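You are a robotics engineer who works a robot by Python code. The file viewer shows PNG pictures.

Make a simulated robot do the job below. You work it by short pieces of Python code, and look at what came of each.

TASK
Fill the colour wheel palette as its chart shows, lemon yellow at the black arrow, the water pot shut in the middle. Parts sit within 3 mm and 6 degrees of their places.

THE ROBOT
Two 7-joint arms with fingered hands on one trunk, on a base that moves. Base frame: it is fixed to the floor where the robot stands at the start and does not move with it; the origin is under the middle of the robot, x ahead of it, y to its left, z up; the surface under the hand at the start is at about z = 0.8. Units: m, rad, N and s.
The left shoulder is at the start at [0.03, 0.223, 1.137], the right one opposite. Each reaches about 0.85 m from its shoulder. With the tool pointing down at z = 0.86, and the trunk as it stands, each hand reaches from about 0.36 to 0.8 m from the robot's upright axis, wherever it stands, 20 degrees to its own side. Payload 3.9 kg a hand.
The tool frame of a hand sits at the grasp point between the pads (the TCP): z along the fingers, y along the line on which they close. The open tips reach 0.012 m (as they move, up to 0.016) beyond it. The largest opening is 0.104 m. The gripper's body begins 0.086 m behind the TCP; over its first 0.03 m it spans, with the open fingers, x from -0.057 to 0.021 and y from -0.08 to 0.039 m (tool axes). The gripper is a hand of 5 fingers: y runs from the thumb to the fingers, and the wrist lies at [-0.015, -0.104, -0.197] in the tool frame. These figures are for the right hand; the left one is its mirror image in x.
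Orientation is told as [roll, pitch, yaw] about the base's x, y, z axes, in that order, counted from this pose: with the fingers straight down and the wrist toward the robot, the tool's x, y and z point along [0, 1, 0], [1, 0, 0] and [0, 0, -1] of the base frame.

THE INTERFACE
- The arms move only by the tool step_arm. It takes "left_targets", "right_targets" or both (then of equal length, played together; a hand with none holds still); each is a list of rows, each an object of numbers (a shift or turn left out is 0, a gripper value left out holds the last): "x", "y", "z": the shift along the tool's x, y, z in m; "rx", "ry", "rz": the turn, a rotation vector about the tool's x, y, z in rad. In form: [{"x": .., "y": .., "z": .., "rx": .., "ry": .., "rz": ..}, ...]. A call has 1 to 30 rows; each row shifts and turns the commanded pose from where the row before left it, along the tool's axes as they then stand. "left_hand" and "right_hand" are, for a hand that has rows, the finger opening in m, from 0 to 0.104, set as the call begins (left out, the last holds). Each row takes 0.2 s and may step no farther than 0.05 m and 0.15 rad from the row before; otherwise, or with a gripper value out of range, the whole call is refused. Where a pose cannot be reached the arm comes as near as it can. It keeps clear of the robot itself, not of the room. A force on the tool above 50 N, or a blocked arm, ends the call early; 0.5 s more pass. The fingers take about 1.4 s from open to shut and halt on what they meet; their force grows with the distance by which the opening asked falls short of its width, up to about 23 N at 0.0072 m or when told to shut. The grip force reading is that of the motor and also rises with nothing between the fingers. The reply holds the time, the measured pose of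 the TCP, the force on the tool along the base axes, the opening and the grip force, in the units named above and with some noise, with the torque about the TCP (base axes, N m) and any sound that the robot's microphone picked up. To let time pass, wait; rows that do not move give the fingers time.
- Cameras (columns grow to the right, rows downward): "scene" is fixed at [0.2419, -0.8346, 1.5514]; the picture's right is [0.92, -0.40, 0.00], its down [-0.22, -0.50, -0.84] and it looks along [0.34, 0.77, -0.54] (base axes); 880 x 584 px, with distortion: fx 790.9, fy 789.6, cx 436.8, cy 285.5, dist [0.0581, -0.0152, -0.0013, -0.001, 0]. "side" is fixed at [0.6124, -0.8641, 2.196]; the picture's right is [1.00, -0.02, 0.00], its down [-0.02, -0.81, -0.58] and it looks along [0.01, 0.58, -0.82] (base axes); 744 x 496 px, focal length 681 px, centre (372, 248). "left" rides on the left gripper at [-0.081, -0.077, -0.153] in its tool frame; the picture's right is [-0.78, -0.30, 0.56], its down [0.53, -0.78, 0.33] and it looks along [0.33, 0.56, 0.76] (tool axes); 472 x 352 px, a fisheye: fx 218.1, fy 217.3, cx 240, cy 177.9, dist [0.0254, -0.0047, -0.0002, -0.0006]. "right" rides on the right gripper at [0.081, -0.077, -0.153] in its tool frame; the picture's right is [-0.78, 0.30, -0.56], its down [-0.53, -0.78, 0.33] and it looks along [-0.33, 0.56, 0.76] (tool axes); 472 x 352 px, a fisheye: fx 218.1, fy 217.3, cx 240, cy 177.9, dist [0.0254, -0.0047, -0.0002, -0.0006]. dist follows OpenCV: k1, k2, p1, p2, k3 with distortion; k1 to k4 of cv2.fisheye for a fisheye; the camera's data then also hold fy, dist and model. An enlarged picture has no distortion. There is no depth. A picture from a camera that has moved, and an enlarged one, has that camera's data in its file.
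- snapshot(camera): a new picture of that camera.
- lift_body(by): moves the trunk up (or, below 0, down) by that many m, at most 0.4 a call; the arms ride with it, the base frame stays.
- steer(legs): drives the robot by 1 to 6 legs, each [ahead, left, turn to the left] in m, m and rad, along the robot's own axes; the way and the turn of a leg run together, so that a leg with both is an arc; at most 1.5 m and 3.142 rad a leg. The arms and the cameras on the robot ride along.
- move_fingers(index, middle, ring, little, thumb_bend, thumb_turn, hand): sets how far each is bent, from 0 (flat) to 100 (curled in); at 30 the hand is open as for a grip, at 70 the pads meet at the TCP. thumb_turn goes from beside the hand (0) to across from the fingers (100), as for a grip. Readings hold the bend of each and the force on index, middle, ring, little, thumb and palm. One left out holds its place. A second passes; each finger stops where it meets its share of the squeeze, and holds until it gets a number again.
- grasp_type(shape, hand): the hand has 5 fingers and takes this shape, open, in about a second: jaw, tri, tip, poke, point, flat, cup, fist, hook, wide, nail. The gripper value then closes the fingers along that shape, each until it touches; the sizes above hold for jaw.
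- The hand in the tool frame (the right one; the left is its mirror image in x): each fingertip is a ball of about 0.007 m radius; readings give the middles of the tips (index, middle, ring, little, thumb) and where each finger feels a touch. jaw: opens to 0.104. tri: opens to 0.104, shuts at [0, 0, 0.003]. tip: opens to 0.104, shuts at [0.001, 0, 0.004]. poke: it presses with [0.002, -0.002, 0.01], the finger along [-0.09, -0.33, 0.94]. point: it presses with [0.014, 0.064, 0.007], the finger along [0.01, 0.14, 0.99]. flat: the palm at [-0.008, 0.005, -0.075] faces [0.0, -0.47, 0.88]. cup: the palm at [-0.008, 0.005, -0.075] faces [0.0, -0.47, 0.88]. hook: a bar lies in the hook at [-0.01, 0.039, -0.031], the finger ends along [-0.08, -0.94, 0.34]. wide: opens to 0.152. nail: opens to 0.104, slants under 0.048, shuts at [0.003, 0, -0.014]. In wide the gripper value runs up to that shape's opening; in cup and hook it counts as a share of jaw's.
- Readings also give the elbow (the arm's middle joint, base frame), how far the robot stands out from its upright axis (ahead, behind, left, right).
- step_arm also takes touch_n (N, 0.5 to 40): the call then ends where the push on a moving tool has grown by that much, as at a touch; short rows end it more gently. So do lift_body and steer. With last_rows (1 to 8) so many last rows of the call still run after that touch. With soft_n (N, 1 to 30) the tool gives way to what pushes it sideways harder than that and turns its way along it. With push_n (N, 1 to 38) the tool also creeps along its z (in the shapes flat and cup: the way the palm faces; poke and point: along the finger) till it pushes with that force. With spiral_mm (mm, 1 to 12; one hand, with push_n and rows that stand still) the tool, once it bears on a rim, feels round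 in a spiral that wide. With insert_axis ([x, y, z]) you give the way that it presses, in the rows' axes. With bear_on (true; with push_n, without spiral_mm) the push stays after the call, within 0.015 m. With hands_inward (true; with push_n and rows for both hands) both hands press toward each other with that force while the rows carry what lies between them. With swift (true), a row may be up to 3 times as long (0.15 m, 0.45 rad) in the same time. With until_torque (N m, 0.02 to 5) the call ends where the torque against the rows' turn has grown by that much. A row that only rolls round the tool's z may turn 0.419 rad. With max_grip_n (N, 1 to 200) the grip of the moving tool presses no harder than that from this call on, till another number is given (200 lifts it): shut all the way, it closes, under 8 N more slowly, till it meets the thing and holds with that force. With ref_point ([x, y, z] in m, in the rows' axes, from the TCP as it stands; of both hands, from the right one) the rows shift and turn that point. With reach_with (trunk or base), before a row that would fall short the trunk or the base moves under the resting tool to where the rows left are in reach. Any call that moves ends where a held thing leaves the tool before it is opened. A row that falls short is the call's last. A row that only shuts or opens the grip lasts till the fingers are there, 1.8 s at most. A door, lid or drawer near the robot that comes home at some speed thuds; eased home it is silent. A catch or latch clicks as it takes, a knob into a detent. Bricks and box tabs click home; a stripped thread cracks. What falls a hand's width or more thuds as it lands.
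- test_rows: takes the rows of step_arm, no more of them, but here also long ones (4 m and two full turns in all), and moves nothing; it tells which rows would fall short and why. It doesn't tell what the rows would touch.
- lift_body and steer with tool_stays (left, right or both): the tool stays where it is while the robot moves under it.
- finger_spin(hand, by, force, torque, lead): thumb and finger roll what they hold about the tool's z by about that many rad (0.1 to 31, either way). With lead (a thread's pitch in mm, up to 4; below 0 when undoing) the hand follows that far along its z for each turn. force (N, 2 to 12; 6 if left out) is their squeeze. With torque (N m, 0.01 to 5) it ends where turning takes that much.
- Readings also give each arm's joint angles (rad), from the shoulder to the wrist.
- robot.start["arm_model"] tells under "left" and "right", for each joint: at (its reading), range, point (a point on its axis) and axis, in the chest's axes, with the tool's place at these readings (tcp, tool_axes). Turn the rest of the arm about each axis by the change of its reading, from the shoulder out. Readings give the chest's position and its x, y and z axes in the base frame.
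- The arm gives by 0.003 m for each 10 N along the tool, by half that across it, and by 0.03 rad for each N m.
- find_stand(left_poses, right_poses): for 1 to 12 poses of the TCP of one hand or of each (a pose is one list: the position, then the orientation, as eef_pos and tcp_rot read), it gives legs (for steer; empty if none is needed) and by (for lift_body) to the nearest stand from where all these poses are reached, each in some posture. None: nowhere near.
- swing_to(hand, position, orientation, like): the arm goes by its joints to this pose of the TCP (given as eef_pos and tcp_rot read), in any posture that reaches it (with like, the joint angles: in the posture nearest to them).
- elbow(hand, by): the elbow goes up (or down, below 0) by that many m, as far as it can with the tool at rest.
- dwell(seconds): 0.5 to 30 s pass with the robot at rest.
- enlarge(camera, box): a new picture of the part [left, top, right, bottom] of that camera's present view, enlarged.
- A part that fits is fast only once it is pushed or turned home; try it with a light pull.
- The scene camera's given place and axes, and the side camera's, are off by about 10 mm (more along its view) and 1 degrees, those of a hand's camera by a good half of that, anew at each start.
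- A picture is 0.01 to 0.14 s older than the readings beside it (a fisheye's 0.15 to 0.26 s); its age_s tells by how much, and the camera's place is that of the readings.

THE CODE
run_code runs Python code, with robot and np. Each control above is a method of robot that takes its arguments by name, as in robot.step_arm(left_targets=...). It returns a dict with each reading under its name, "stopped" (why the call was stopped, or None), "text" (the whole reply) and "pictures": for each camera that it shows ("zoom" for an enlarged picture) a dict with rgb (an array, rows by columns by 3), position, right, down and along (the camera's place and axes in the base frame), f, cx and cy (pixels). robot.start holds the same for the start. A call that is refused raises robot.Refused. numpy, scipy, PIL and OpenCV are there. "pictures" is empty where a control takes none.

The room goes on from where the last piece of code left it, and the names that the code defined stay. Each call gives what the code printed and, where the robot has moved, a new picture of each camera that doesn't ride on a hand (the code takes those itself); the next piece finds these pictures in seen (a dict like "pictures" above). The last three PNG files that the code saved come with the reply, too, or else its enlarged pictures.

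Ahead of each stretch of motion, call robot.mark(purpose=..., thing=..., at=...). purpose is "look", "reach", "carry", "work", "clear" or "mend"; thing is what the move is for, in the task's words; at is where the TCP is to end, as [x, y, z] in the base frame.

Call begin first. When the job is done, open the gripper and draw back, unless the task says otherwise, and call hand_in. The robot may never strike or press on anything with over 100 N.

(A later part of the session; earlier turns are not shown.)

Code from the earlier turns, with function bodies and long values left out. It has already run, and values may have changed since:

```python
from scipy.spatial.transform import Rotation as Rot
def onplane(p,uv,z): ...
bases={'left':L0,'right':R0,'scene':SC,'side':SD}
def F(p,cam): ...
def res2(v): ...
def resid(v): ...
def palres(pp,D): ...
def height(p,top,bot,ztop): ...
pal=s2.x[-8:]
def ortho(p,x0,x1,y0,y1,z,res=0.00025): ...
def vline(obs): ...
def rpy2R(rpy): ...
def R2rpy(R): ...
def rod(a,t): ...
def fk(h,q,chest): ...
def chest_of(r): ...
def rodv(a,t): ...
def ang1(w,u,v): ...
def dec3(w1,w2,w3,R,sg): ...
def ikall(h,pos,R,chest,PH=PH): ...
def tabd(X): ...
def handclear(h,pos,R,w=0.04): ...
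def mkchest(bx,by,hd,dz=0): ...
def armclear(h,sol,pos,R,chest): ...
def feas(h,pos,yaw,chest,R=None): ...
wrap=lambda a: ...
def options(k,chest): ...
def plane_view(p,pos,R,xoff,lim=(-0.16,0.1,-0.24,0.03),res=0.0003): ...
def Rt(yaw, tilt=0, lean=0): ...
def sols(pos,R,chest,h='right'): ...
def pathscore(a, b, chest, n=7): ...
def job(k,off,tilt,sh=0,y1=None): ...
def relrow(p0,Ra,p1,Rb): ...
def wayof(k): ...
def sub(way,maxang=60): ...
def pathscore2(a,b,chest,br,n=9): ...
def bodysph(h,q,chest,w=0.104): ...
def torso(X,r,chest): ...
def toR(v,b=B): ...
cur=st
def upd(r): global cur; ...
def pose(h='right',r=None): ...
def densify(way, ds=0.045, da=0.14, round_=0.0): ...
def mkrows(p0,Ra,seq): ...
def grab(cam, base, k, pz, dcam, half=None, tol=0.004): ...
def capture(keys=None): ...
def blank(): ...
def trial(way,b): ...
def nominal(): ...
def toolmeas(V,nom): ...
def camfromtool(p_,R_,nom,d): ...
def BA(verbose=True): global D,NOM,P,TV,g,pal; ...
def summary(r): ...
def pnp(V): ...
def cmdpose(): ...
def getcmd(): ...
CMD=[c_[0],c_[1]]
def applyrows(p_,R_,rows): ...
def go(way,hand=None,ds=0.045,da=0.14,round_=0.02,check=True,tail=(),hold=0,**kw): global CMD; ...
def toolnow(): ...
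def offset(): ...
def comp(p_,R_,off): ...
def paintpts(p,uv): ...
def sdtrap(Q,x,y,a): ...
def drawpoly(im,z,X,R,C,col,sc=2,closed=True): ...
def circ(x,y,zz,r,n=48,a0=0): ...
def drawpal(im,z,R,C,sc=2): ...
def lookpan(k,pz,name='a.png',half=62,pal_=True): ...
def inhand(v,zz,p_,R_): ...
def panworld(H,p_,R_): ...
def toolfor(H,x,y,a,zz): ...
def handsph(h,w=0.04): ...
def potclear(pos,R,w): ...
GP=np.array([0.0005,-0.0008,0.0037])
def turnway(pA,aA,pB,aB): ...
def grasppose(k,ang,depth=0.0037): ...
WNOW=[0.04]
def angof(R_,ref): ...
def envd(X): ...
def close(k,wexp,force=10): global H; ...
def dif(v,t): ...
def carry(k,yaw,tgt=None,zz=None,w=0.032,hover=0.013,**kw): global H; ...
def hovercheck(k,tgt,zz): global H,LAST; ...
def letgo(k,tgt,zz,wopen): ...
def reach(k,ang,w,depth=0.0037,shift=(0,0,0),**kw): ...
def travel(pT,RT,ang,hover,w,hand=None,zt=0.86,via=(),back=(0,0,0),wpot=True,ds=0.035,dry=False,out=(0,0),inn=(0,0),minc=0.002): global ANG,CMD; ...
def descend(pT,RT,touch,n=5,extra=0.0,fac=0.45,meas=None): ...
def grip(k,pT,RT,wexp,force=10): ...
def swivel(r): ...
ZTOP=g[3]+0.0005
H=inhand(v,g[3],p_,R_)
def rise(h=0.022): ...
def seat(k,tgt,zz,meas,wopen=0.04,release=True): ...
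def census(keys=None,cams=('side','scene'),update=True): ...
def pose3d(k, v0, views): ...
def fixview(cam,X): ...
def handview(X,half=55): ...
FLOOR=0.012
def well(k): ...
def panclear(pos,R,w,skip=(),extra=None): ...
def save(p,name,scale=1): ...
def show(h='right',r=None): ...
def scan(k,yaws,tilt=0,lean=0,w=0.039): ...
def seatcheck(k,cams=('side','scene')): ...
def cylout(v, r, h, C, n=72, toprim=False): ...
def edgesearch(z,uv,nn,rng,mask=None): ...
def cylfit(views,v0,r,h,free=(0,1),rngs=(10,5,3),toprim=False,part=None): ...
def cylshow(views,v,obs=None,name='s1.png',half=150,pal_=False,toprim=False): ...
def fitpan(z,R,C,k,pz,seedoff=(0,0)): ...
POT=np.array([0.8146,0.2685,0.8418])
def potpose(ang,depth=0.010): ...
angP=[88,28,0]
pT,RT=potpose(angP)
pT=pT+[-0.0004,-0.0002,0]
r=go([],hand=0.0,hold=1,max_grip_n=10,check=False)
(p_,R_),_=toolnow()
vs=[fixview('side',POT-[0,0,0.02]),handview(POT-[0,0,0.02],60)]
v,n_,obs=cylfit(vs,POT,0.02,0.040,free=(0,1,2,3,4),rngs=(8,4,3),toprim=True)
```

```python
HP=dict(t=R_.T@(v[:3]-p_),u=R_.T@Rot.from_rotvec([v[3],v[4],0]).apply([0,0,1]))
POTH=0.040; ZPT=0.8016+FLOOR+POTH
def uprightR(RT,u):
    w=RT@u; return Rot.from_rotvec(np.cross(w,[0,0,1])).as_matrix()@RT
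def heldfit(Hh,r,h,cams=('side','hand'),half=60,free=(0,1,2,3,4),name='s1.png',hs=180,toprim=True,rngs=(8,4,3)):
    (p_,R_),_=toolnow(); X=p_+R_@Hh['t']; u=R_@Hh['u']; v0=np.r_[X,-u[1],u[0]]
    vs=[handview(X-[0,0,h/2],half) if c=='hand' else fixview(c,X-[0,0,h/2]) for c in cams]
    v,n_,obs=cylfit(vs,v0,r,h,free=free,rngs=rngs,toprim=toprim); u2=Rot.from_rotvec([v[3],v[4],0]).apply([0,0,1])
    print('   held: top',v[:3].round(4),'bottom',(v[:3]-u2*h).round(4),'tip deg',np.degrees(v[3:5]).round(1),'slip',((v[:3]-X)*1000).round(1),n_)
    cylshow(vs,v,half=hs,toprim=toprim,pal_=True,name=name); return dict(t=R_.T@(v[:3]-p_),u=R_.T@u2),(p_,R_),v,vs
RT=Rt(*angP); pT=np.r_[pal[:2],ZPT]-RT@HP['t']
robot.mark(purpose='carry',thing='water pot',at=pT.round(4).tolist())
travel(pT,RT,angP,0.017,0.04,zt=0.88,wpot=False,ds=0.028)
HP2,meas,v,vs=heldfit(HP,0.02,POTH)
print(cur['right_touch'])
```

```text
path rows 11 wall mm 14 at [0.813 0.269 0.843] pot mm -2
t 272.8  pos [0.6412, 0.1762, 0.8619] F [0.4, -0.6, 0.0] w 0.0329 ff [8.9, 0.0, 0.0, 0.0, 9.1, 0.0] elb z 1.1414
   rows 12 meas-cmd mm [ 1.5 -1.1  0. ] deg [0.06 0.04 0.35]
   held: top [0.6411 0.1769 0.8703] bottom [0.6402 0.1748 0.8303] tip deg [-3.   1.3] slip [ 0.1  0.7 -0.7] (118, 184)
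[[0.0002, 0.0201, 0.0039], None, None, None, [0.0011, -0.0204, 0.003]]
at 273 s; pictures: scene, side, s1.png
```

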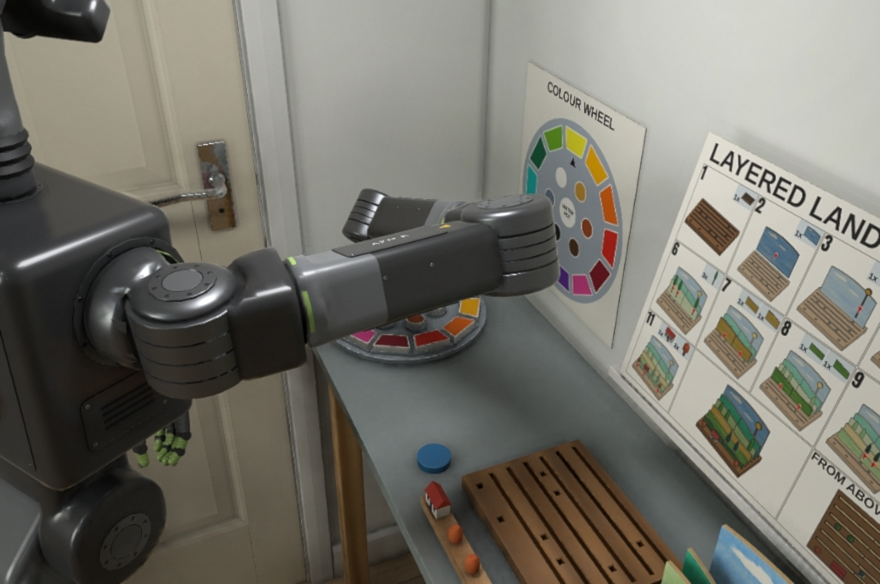

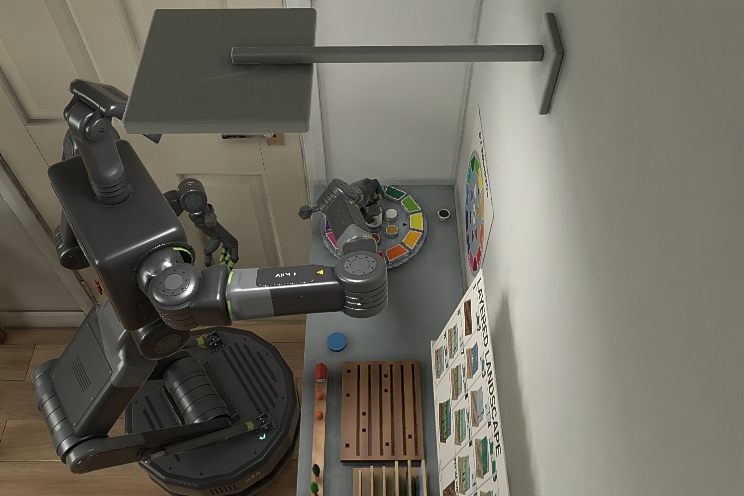

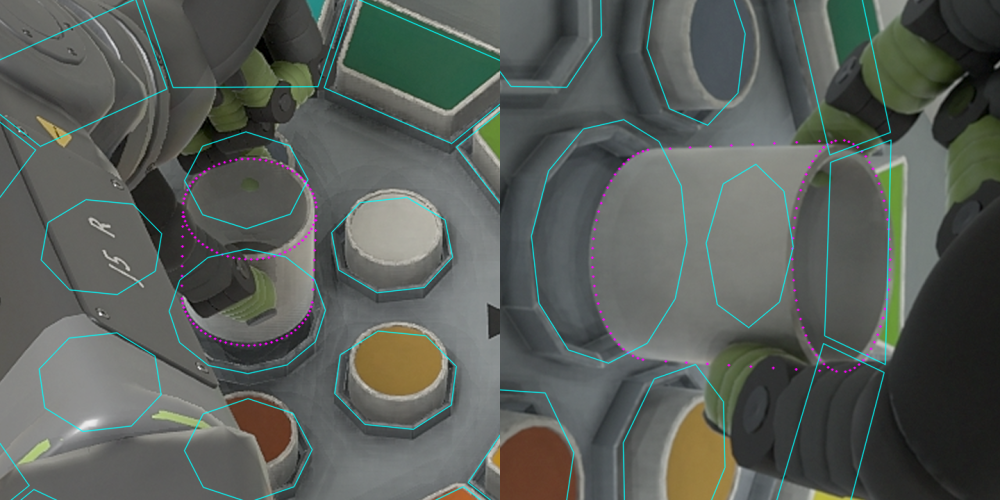

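```python
HP=HP2
RT=uprightR(Rt(*angP),HP['u']); pT=np.array([pal[0],pal[1]-0.0003,ZPT])-RT@HP['t']
r=descend(pT,RT,3,n=6,extra=0.0004,meas=meas)
HP2,meas,v,vs=heldfit(HP,0.02,POTH); print('   off centre',((v[:3]-[pal[0],pal[1],ZPT])*1000).round(1))
```

```text
t 274.4  pos [0.6385, 0.1763, 0.846] F [0.5, 0.8, 1.4] w 0.0326 ff [9.4, 0.0, 0.0, 0.0, 9.0, 0.0] elb z 1.1226
   rows 7 meas-cmd mm [-1.  -1.   1.1] deg [ 0.02 -0.22  0.04]
   held: top [0.6401 0.1777 0.8529] bottom [0.6396 0.1776 0.8129] tip deg [-0.2  0.6] slip [ 1.4  1.2 -0.7] (105, 151)
   off centre [-0.2  0.3 -0.7]
at 274 s; pictures: scene, side, s1.png
```

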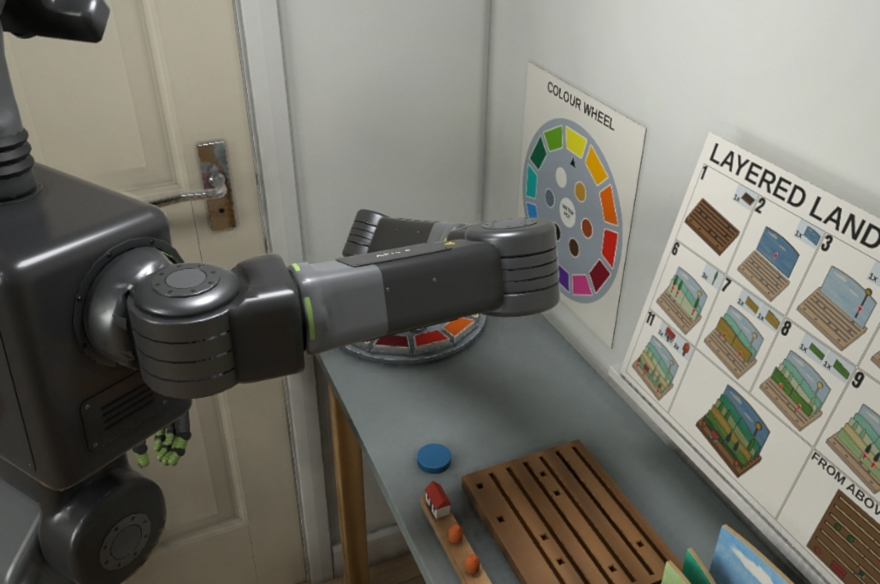

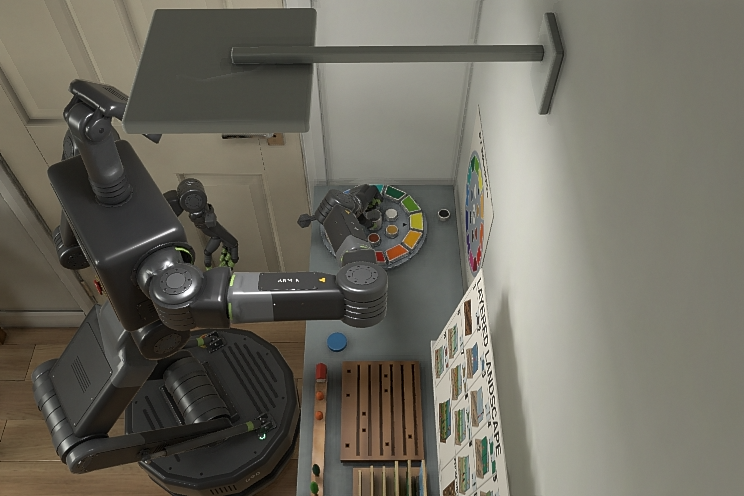

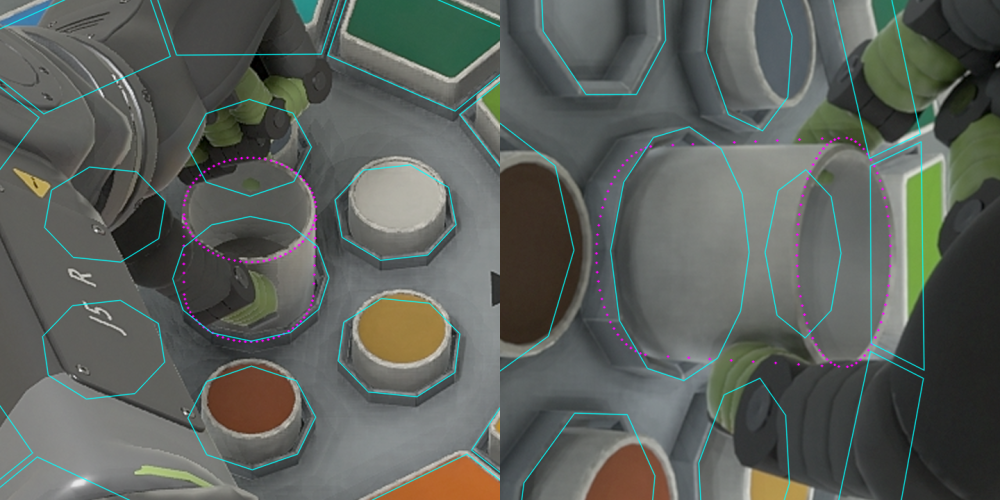

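```python
robot.mark(purpose='clear',thing='water pot',at=(CMD[0]+[0,0,0.03]).round(4).tolist())
go([],hand=0.05,hold=1,check=False); WNOW[0]=0.05
POT=np.array([pal[0],pal[1],0.8536])
vs=[fixview('side',POT-[0,0,0.02]),handview(POT-[0,0,0.02],60)]
v,n_,obs=cylfit(vs,POT,0.02,0.040,free=(0,1,2,3,4),rngs=(6,4,3),toprim=True,part=lambda i:(i<34)|(i>=68)); print('pot',((v[:3]-POT)*1000).round(1),np.degrees(v[3:5]).round(1),n_); cylshow(vs,v,half=180,toprim=True)
print(census(['black']))
for t in(33,37,40): print(t); scan('black',[45,55,60,65,75,90,95,100],t)
```

```text
t 276.0  pos [0.6393, 0.1759, 0.8451] F [-0.2, 0.6, 1.1] w 0.0491 ff [0.0, 0.0, 0.1, 0.0, 0.0, 0.0] elb z 1.1185
   rows 1 meas-cmd mm [-0.2 -1.4  0.2] deg [ 0.09 -0.05 -0.06]
pot [-0.3  0.4  0.6] [-2.  -0.1] (115, 144)
{'black': array([-0.1,  0.1,  0. ])}
33
black 45 pick (np.float64(11.6), 'palette') wall -0 pot 60 | place (np.float64(1.8), 'grey') wall 38
black 55 pick (np.float64(14.2), 'palette') wall 1 pot 38 | place (np.float64(5.0), 'grey') wall 61
black 60 pick (np.float64(15.7), 'palette') wall 2 pot 31 | place (np.float64(6.9), 'grey') wall 72
black 65 pick (np.float64(17.4), 'palette') wall 3 pot 28 | place (np.float64(5.6), 'brown') wall 75
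black 75 pick (np.float64(21.7), 'palette') wall 6 pot 28 | place (np.float64(2.5), 'brown') wall 81
black 90 pick (np.float64(27.0), 'lemon') wall 11 pot 39 | place (np.float64(-0.7), 'brown') wall 88
black 95 pick (np.float64(25.6), 'lemon') wall 13 pot 50 | place (np.float64(-0.9), 'brown') wall 90
black 100 pick (np.float64(23.9), 'lemon') wall 15 pot 62 | place (np.float64(-1.0), 'brown') wall 93
37
black 45 pick (np.float64(10.7), 'palette') wall 3 pot 56 | place (np.float64(1.8), 'grey') wall 28
black 55 pick (np.float64(12.9), 'palette') wall 5 pot 31 | place (np.float64(5.0), 'grey') wall 52
black 60 pick (np.float64(14.3), 'palette') wall 6 pot 22 | place (np.float64(6.9), 'grey') wall 65
black 65 pick (np.float64(16.0), 'palette') wall 7 pot 16 | place (np.float64(5.7), 'brown') wall 73
black 75 pick (np.float64(20.2), 'palette') wall 10 pot 16 | place (np.float64(2.7), 'brown') wall 80
black 90 pick (np.float64(26.9), 'lemon') wall 15 pot 29 | place (np.float64(-0.7), 'brown') wall 88
black 95 pick (np.float64(25.3), 'lemon') wall 17 pot 41 | place (np.float64(-1.2), 'brown') wall 90
black 100 pick (np.float64(23.4), 'lemon') wall 19 pot 54 | place (np.float64(-1.4), 'brown') wall 93
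40
black 45 pick (np.float64(10.0), 'palette') wall 5 pot 55 | place (np.float64(1.8), 'grey') wall 22
black 55 pick (np.float64(11.9), 'palette') wall 8 pot 27 | place (np.float64(5.0), 'grey') wall 47
black 60 pick (np.float64(13.3), 'palette') wall 9 pot 15 | place (np.float64(6.9), 'grey') wall 60
black 65 pick (np.float64(14.9), 'palette') wall 10 pot 8 | place (np.float64(5.7), 'brown') wall 72
black 75 pick (np.float64(19.1), 'palette') wall 13 pot 7 | place (np.float64(2.8), 'brown') wall 80
black 90 pick (np.float64(26.8), 'lemon') wall 19 pot 22 | place (np.float64(-0.7), 'brown') wall 88
black 95 pick (np.float64(25.1), 'lemon') wall 20 pot 35 | place (np.float64(-1.4), 'brown') wall 91
black 100 pick (np.float64(23.0), 'lemon') wall 20 pot 49 | place (np.float64(-1.7), 'brown') wall 94
at 276 s; pictures: scene, side, s1.png
```

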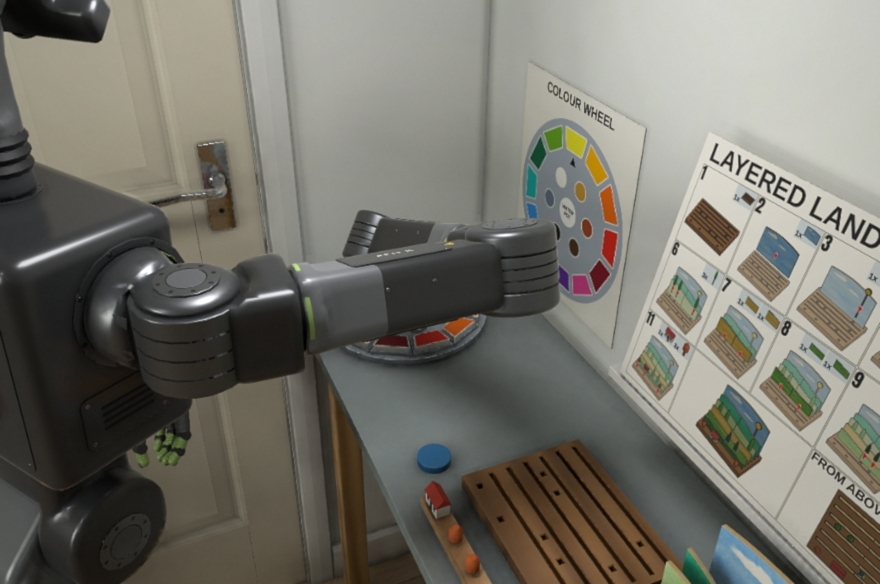

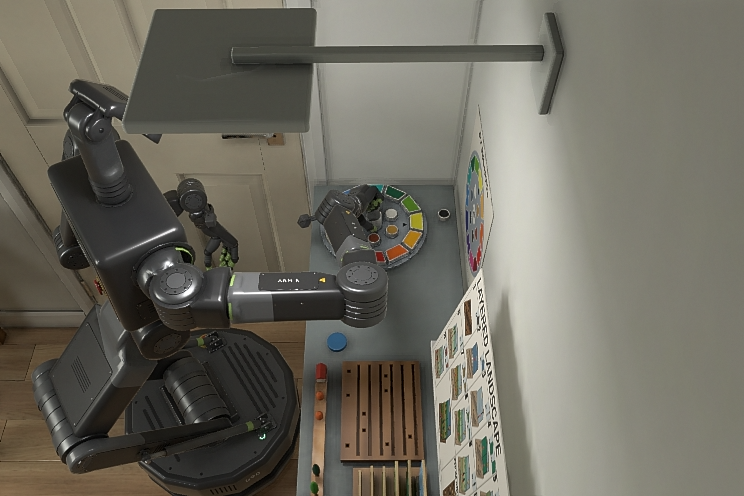

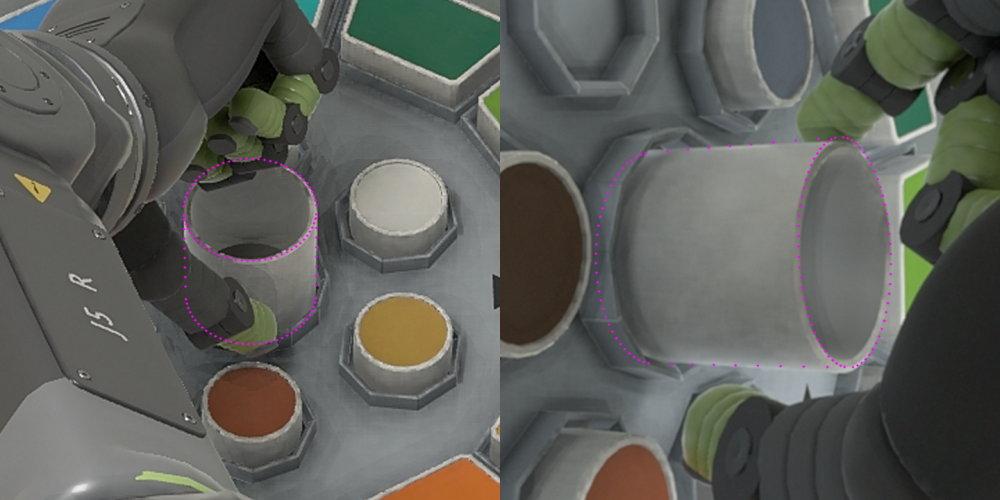

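```python
RTp=Rt(60,34,0); pw=np.r_[well('black')[:2],ZTOP+FLOOR-0.0037]-RTp@GP
print('place: pot clearance',[round(1000*potclear(pw+[0,0,dz],RTp,0.039)) for dz in(0,0.01,0.02,0.03,0.05)])
rise(0.028)
pT,RT=reach('black',[96,34,0],0.039,zt=0.875)
vs=[fixview(c,POT-[0,0,0.02]) for c in('side','scene')]
v,n_,obs=cylfit(vs[:1],POT,0.02,0.040,free=(0,1,3,4),rngs=(4,3,2),toprim=True,part=lambda i:(i<34)|(i>=68)); print('pot',((v[:3]-POT)*1000).round(1),np.degrees(v[3:5]).round(1),n_); cylshow(vs,v,half=150,toprim=True)
```

```text
place: pot clearance [28, 29, 29, 29, 35]
t 276.9  pos [0.641, 0.1765, 0.8725] F [-0.1, 1.0, 0.1] w 0.0491 ff [0.0, 0.0, 0.1, 0.1, 0.0, 0.1] elb z 1.1413
   rows 2 meas-cmd mm [ 1.5 -0.8 -0.4] deg [ 0.09 -0.11  0.05]
   fixed cameras: {'black': array([-0.1,  0.1,  0. ])}
   path rows 9 wall mm 14 at [0.821 0.208 0.843] pot mm 13
t 279.2  pos [0.8235, 0.2066, 0.8352] F [0.0, -0.4, 0.0] w 0.0394 ff [0.0, 0.1, 0.1, 0.0, 0.0, 0.1] elb z 1.1249
   rows 10 meas-cmd mm [ 2.8 -0.9 -1. ] deg [ 0.06 -0.03 -0.14]
   from hover: pan off its mapped place [-1.2 -1.1  0. ] (154, 157, 0.22)
pot [-0.4  1.   0. ] [-3.8 -0. ] (62, 66)
at 279 s; pictures: scene, side, m.png, s1.png
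```

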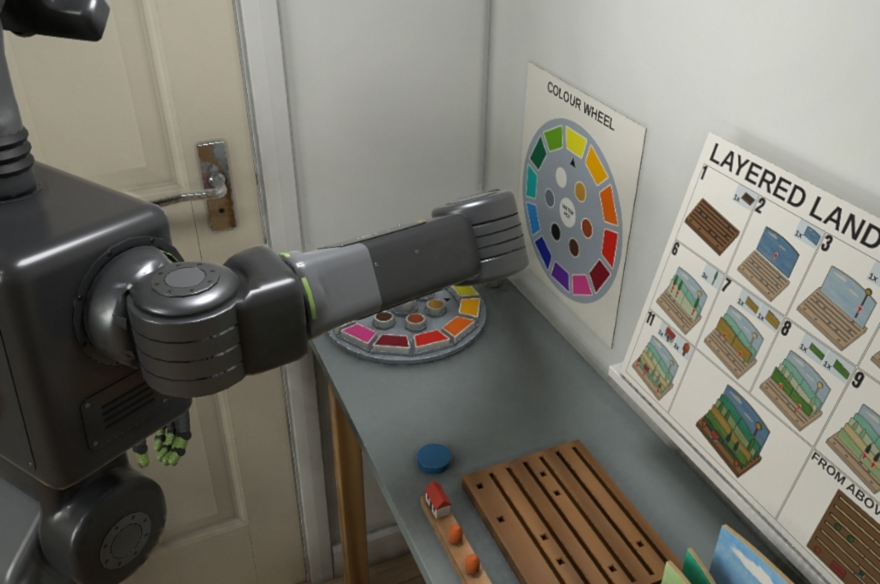

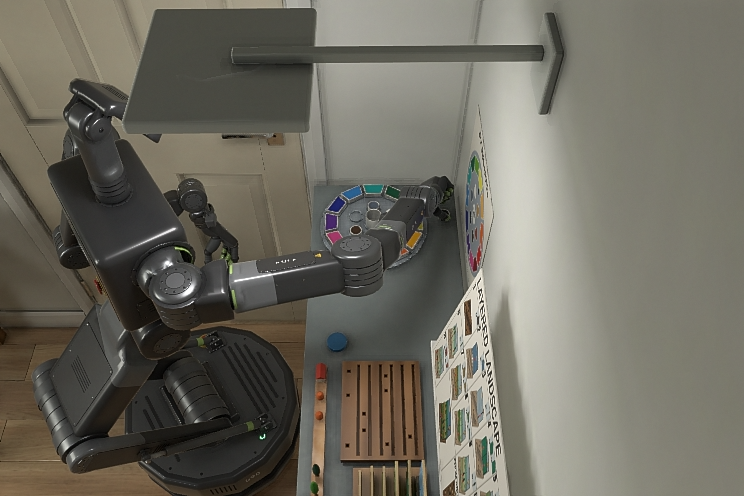

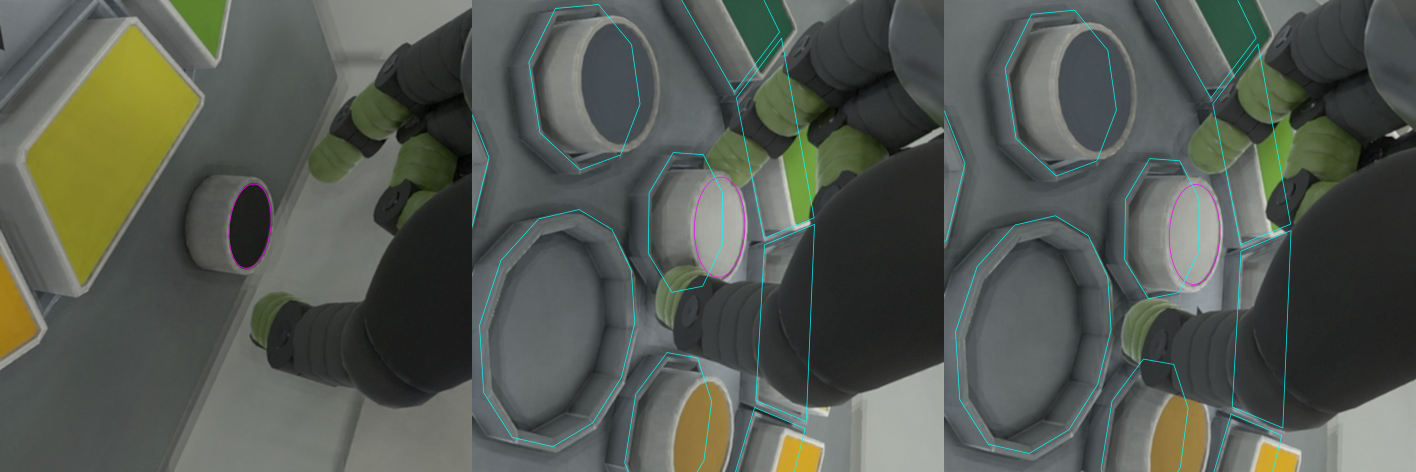

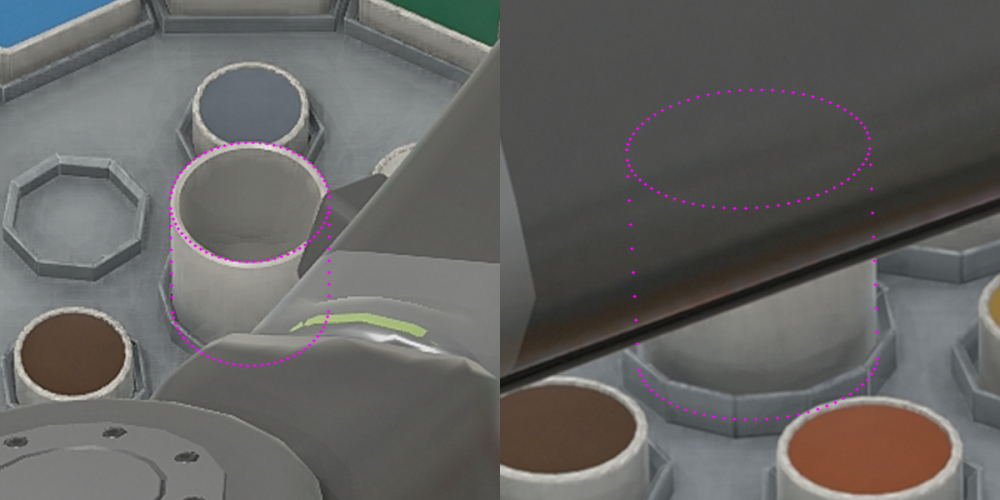

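```python
grip('black',pT,RT,0.0265)
a_=carry('black',60,zt=0.888)
print(H['t'],cur['right_touch'])
(p_,R_),_=toolnow(); pw=panworld(H,p_,R_); X=np.array([pw[0],pw[1],pw[3]])
vs=[fixview('side',X),handview(X,50)]
v,n_,obs=cylfit(vs,X-[0,0,0.0002],0.0149,0.0133,free=(0,1,2),rngs=(8,4,3)); print(X,v[:3],n_, 'in hand',(R_.T@(v[:3]+[0,0,0.0002]-p_)*1000).round(1)); cylshow(vs,v,half=130,pal_=True)
```

```text
t 280.9  pos [0.821, 0.2084, 0.8134] F [0.6, 0.5, 0.9] w 0.0394 ff [0.0, 0.0, 0.0, 0.1, 0.1, 0.1] elb z 1.1096
   rows 6 meas-cmd mm [ 1.   0.5 -2. ] deg [-0.12  0.04  0.08]
   grasp err (tool mm) [ 0.7 -0.2  1. ]
t 282.3  pos [0.821, 0.2085, 0.8134] F [0.1, 0.6, -1.1] w 0.0274 ff [8.2, 0.1, 0.0, 0.0, 8.2, 0.0] elb z 1.1096
   rows 1 meas-cmd mm [ 1.   0.6 -2. ] deg [-0.12  0.04  0.08]
   pan moved [0. 1. 0.] (161, 186, 0.25) in hand [-2.2  0.2  0.1] touch [[0.0014, 0.0146, 0.0027], None, None, None, [0.0004, -0.0149, 0.0031]]
   path rows 12 wall mm 15 at [0.82  0.208 0.839] pot mm 23
t 285.1  pos [0.5934, 0.2034, 0.8406] F [-0.2, -0.6, 0.4] w 0.0271 ff [8.3, 0.1, 0.2, 0.0, 8.2, 0.0] elb z 1.1314
   rows 13 meas-cmd mm [-0.7 -1.8  1.7] deg [-0.37 -0.1  -0.12]
   slip [-0.7  0.4  0. ] (102, 164, 0.27) off well [-1.5 -1.5 -0.1] z 0.8421
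[-0.0015  0.0002 -0.0004] [[0.001, 0.0144, 0.0021], None, None, None, [0.0009, -0.0153, 0.0036]]
[0.5943 0.2029 0.8421] [0.5945 0.2029 0.841 ] (64, 77) in hand [-1.1  0.3  0.5]
at 285 s; pictures: scene, side, m.png, s1.png
```

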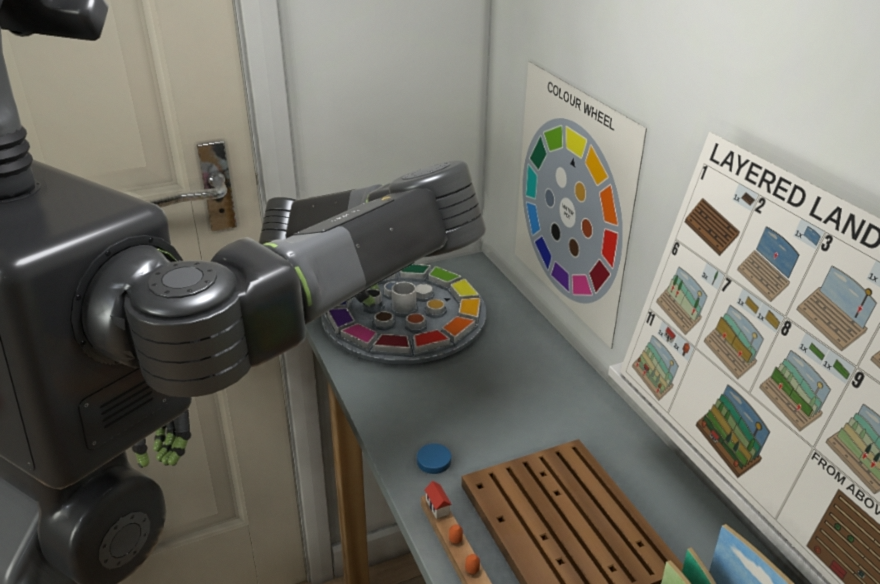

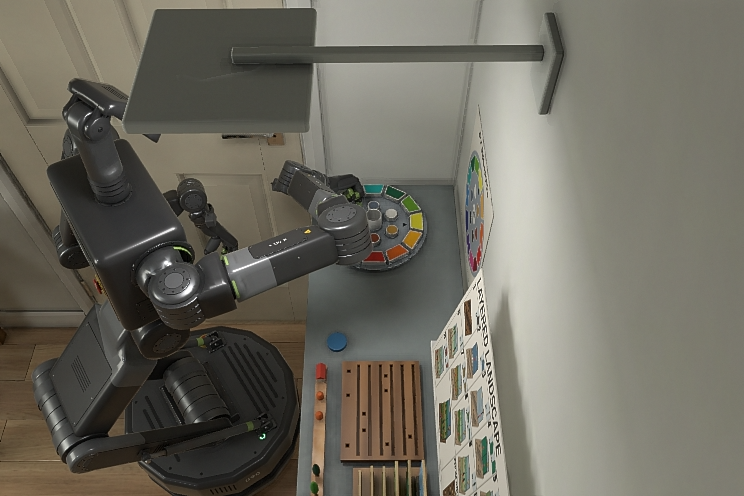

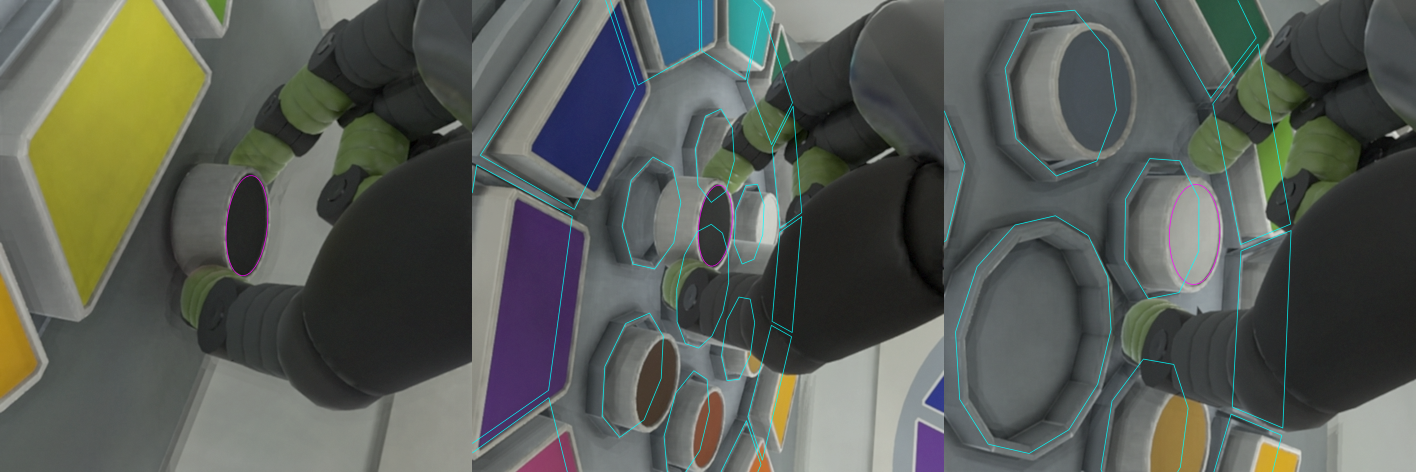

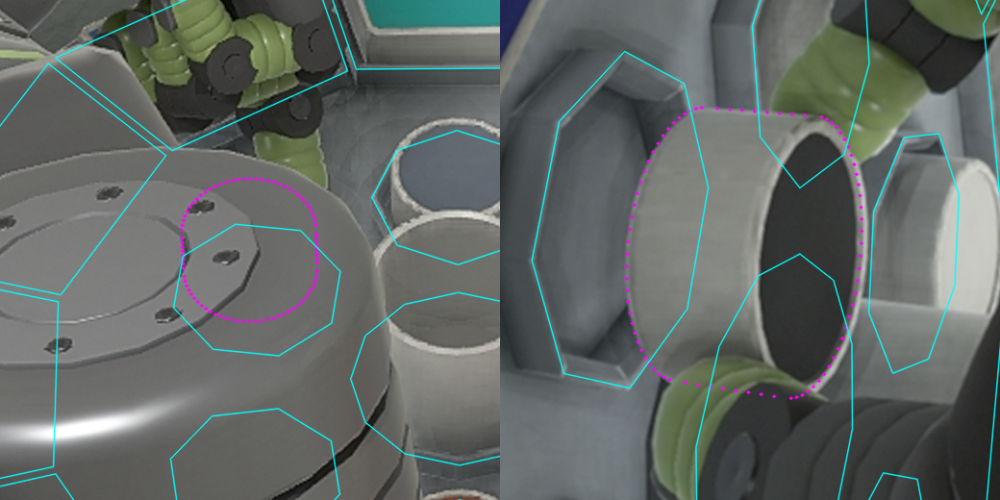

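```python
H['t']=np.array([-0.0013,0.0,0.0])
seat('black',a_[0],a_[1],(p_,R_),wopen=0.039)
vs=[fixview('scene',POT-[0,0,0.02]),fixview('side',POT-[0,0,0.02])]
v,n_,obs=cylfit(vs,POT,0.02,0.040,free=(0,1,2),rngs=(4,3,2),toprim=True,part=lambda i:(i<34)|(i>=68)); print('pot',((v[:3]-POT)*1000).round(1),np.degrees(v[3:5]).round(1),n_); cylshow(vs,v,half=150,toprim=True)
```

```text
t 286.7 STOP pos [0.5948, 0.2047, 0.8277] F [-0.2, -0.3, 0.6] w 0.0266 ff [9.2, 0.1, 0.1, 0.0, 9.2, 0.0] elb z 1.1312
   !! ["stopped in row 6 (right hand): the force on the tool changed by as much as was asked; the commanded pose now lies on the row's line, as far along as the tool got"]
   rows 6 meas-cmd mm [-1.6 -1.   0.8] deg [0.02 0.02 0.02]
   at seat: off [ 1.2 -0.7 -0.1] above seat 1.3 mm (122, 206, 0.23) slip [ 1.1 -0.2  0. ]
t 288.3  pos [0.5957, 0.2054, 0.8262] F [0.5, -0.1, 0.2] w 0.0392 ff [0.0, 0.0, 0.0, 0.0, 0.1, 0.1] elb z 1.1263
   rows 1 meas-cmd mm [-0.7 -0.3 -0.7] deg [0.02 0.02 0.02]
   released: off [ 0.2 -0.8  0. ] (151, 217, 0.23)
pot [-0.2 -0.4  0.6] [0. 0.] (159, 161)
at 288 s; pictures: scene, side, m.png, s1.png
```

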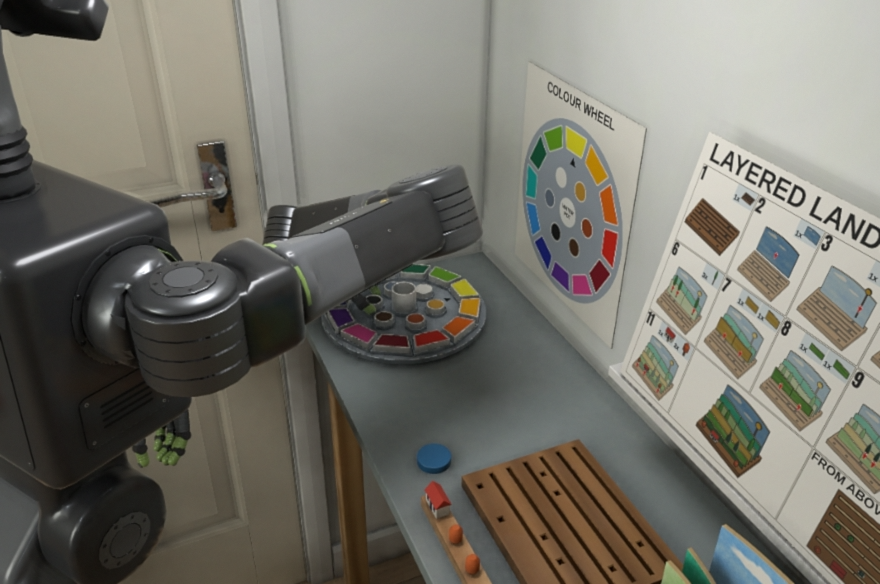

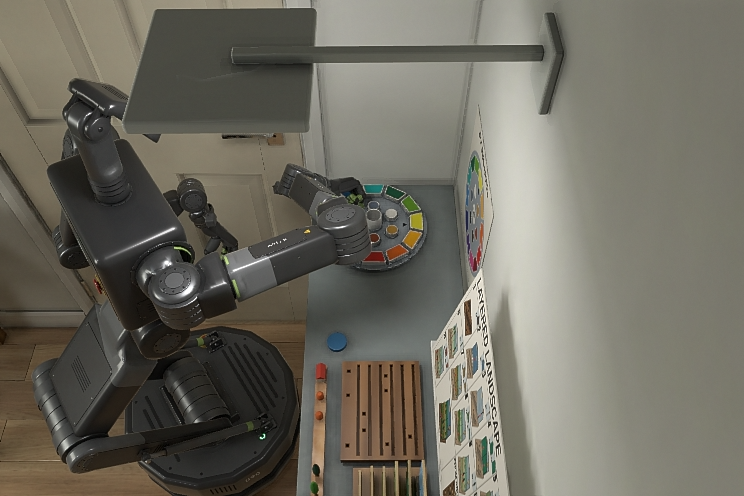

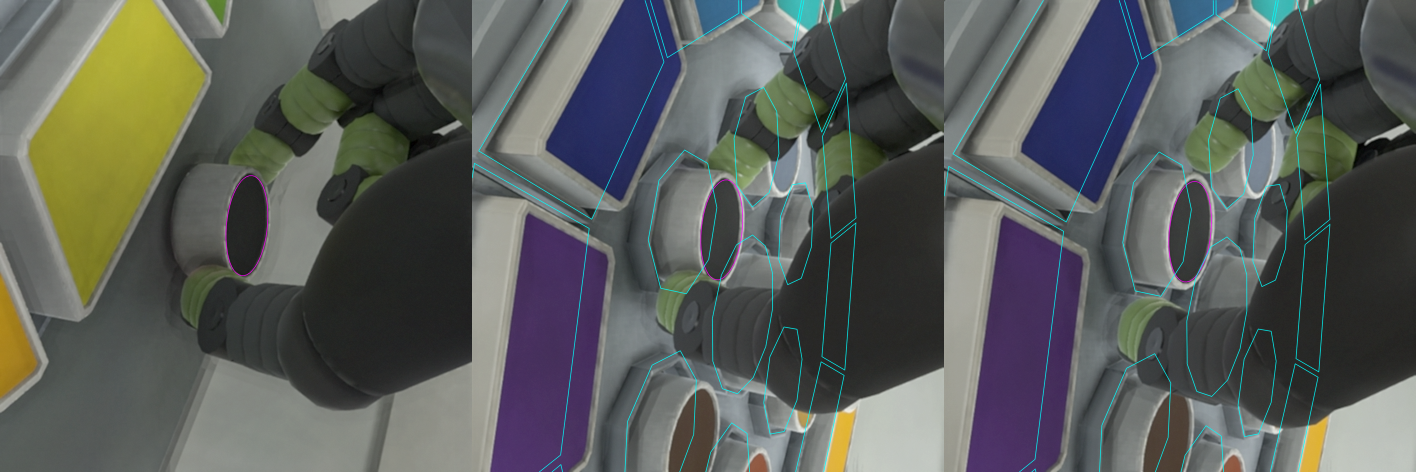

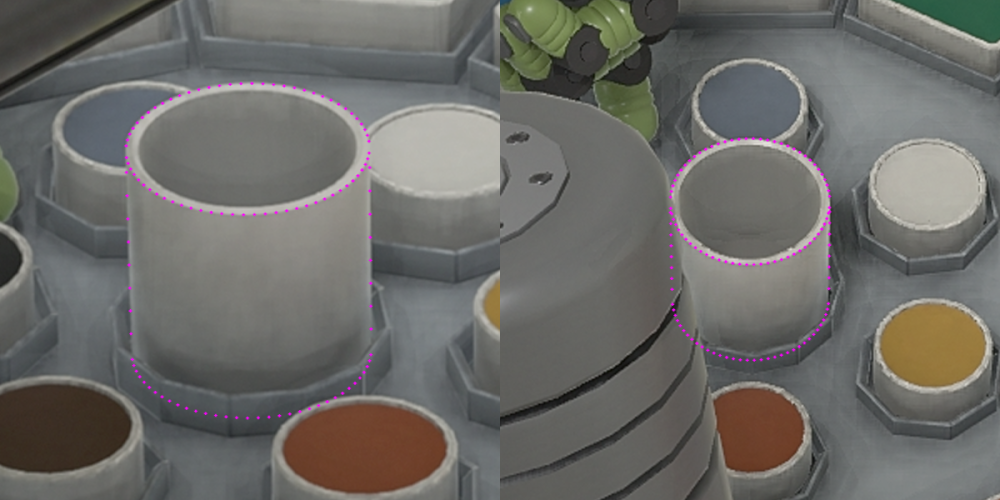

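```python
POT=np.array([0.6400,0.1770,0.8542]); LID=np.array([0.5467,-0.1504,0.8108])
fs=F(bases['side'],'side')
for nm,uv,zz in[('house',(321,368),0.835),('board corner',(342,361),0.815)]: print(nm,onplane(fs,np.array([uv],float),zz).round(3))
print(cur['right_elbow'],cur.get('right_joints') or [k for k in cur if 'joint' in k], cur.get('chest_position') or [k for k in cur if 'chest' in k])
def lidpose(ang,zc=0.8082):
    RT=Rt(*ang); return np.r_[LID[:2],zc]-RT@GP,RT
for ang in([30,0,0],[60,0,0],[60,20,0],[90,0,0],[90,20,0],[110,20,0],[130,20,0]):
    print(ang); pT,RT=lidpose(ang); travel(pT,RT,ang,0.019,0.056,zt=0.875,dry=True)
```

```text
house [[ 0.513 -0.227  0.835]]
board corner [[ 0.558 -0.202  0.815]]
[0.578, -0.0822, 1.1263] ['left_joint angles', 'right_joint angles', "right joints allow a turn about the tool's z of"] ['chest position', 'chest axes']
[30, 0, 0]
   path rows 15 wall mm 70 at [0.596 0.206 0.844] pot mm 11
right hand would fall short: row 9, 10, 11, 12 (row 9: joint 4 at its end (1 is at the shoulder); short by 0.013 m and 0.017 rad; the last pose is in reach with the trunk moved by 0.05 m; with reach_with the robot looks for a place from which the rows are in reach)
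[60, 0, 0]
   path rows 15 wall mm 70 at [0.596 0.206 0.844] pot mm 12
every row is in reach
[60, 20, 0]
   path rows 15 wall mm 70 at [0.596 0.206 0.844] pot mm 12
right hand would fall short: row 9, 10, 11, 12 (row 9: joint 4 at its end (1 is at the shoulder); short by 0.026 m and 0.017 rad; the last pose is in reach with the trunk moved by 0.05 m; with reach_with the robot looks for a place from which the rows are in reach)
[90, 0, 0]
   path rows 15 wall mm 70 at [0.596 0.206 0.844] pot mm 13
every row is in reach
[90, 20, 0]
   path rows 15 wall mm 70 at [0.596 0.206 0.844] pot mm 14
right hand would fall short: row 9, 10, 11, 12 (row 9: joint 4 at its end (1 is at the shoulder); short by 0.02 m and 0.035 rad; another posture of the arm reaches the last pose; with reach_with the robot looks for a place from which the rows are in reach)
[110, 20, 0]
   path rows 15 wall mm 70 at [0.596 0.206 0.844] pot mm 15
every row is in reach
[130, 20, 0]
   path rows 15 wall mm 70 at [0.596 0.206 0.844] pot mm 16
every row is in reach
at 288 s; pictures: scene, side
```

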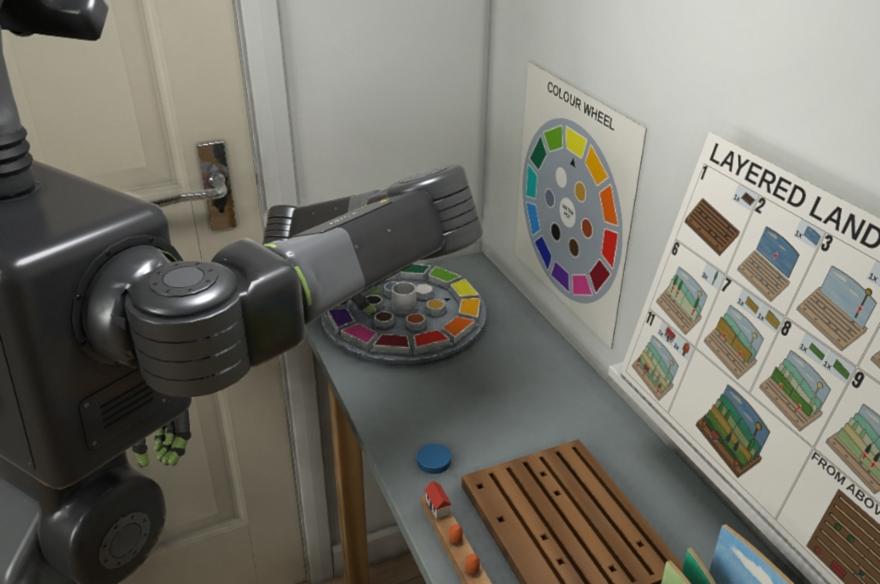

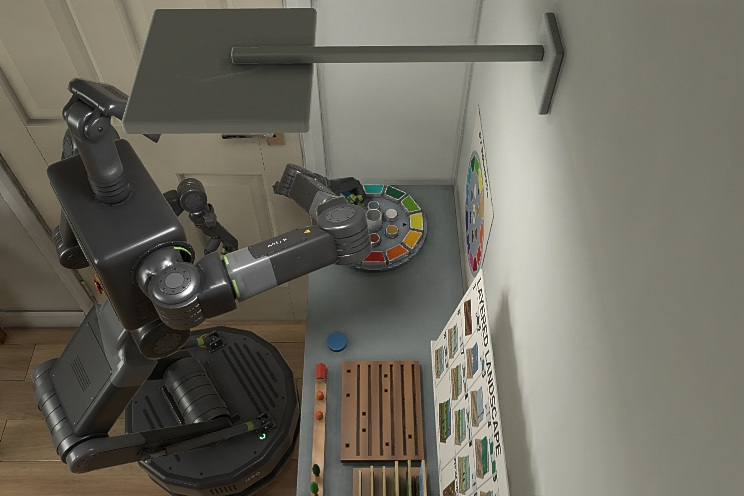

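```python
for ang in([130,26,0],[140,26,0]):
    print(ang); pT,RT=lidpose(ang); seq=travel(pT,RT,ang,0.019,0.056,zt=0.875,dry=True)
    print(robot.test_rows(right_targets=mkrows(*CMD,seq+[(pT,RT)]))['text'][:600])
    L=handsph('right',0.056); Xs=L[:,:3]@RT.T+pT
    lo,hi=np.array([0.555,-0.45,0.7]),np.array([0.77,-0.2,0.817]); d=np.linalg.norm(np.maximum(np.maximum(lo-Xs,Xs-hi),0),axis=1)-L[:,3]
    lo,hi=np.array([0.495,-0.5,0.7]),np.array([0.53,-0.203,0.85]); d2=np.linalg.norm(np.maximum(np.maximum(lo-Xs,Xs-hi),0),axis=1)-L[:,3]
    print('board %.0f house %.0f'%(d.min()*1000,d2.min()*1000),'camera',Xs[-2].round(3),'wrist',Xs[-1].round(3))
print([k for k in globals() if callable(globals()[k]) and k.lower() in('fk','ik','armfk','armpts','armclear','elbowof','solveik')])
print(cur['right_joint angles'],cur['chest position'],cur['chest axes'])
r=robot.enlarge(camera='scene',box=[370,400,610,560]); save(r['pictures']['zoom'],'s1.png')
```

```text
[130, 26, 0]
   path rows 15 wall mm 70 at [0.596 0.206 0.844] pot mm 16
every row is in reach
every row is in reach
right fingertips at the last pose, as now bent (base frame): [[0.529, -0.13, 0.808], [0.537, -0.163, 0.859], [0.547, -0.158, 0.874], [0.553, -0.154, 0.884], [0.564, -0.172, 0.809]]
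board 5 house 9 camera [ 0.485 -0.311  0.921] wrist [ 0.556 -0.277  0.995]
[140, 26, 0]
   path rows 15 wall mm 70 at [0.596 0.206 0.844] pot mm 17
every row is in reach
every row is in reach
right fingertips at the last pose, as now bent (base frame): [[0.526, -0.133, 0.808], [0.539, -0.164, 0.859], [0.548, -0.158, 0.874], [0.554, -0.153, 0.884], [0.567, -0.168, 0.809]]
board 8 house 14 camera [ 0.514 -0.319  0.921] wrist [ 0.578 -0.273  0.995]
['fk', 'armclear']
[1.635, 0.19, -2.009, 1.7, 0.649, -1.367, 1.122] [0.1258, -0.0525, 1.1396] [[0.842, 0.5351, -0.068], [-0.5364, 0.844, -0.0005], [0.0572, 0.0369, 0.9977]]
at 288 s; pictures: scene, side, s1.png
```

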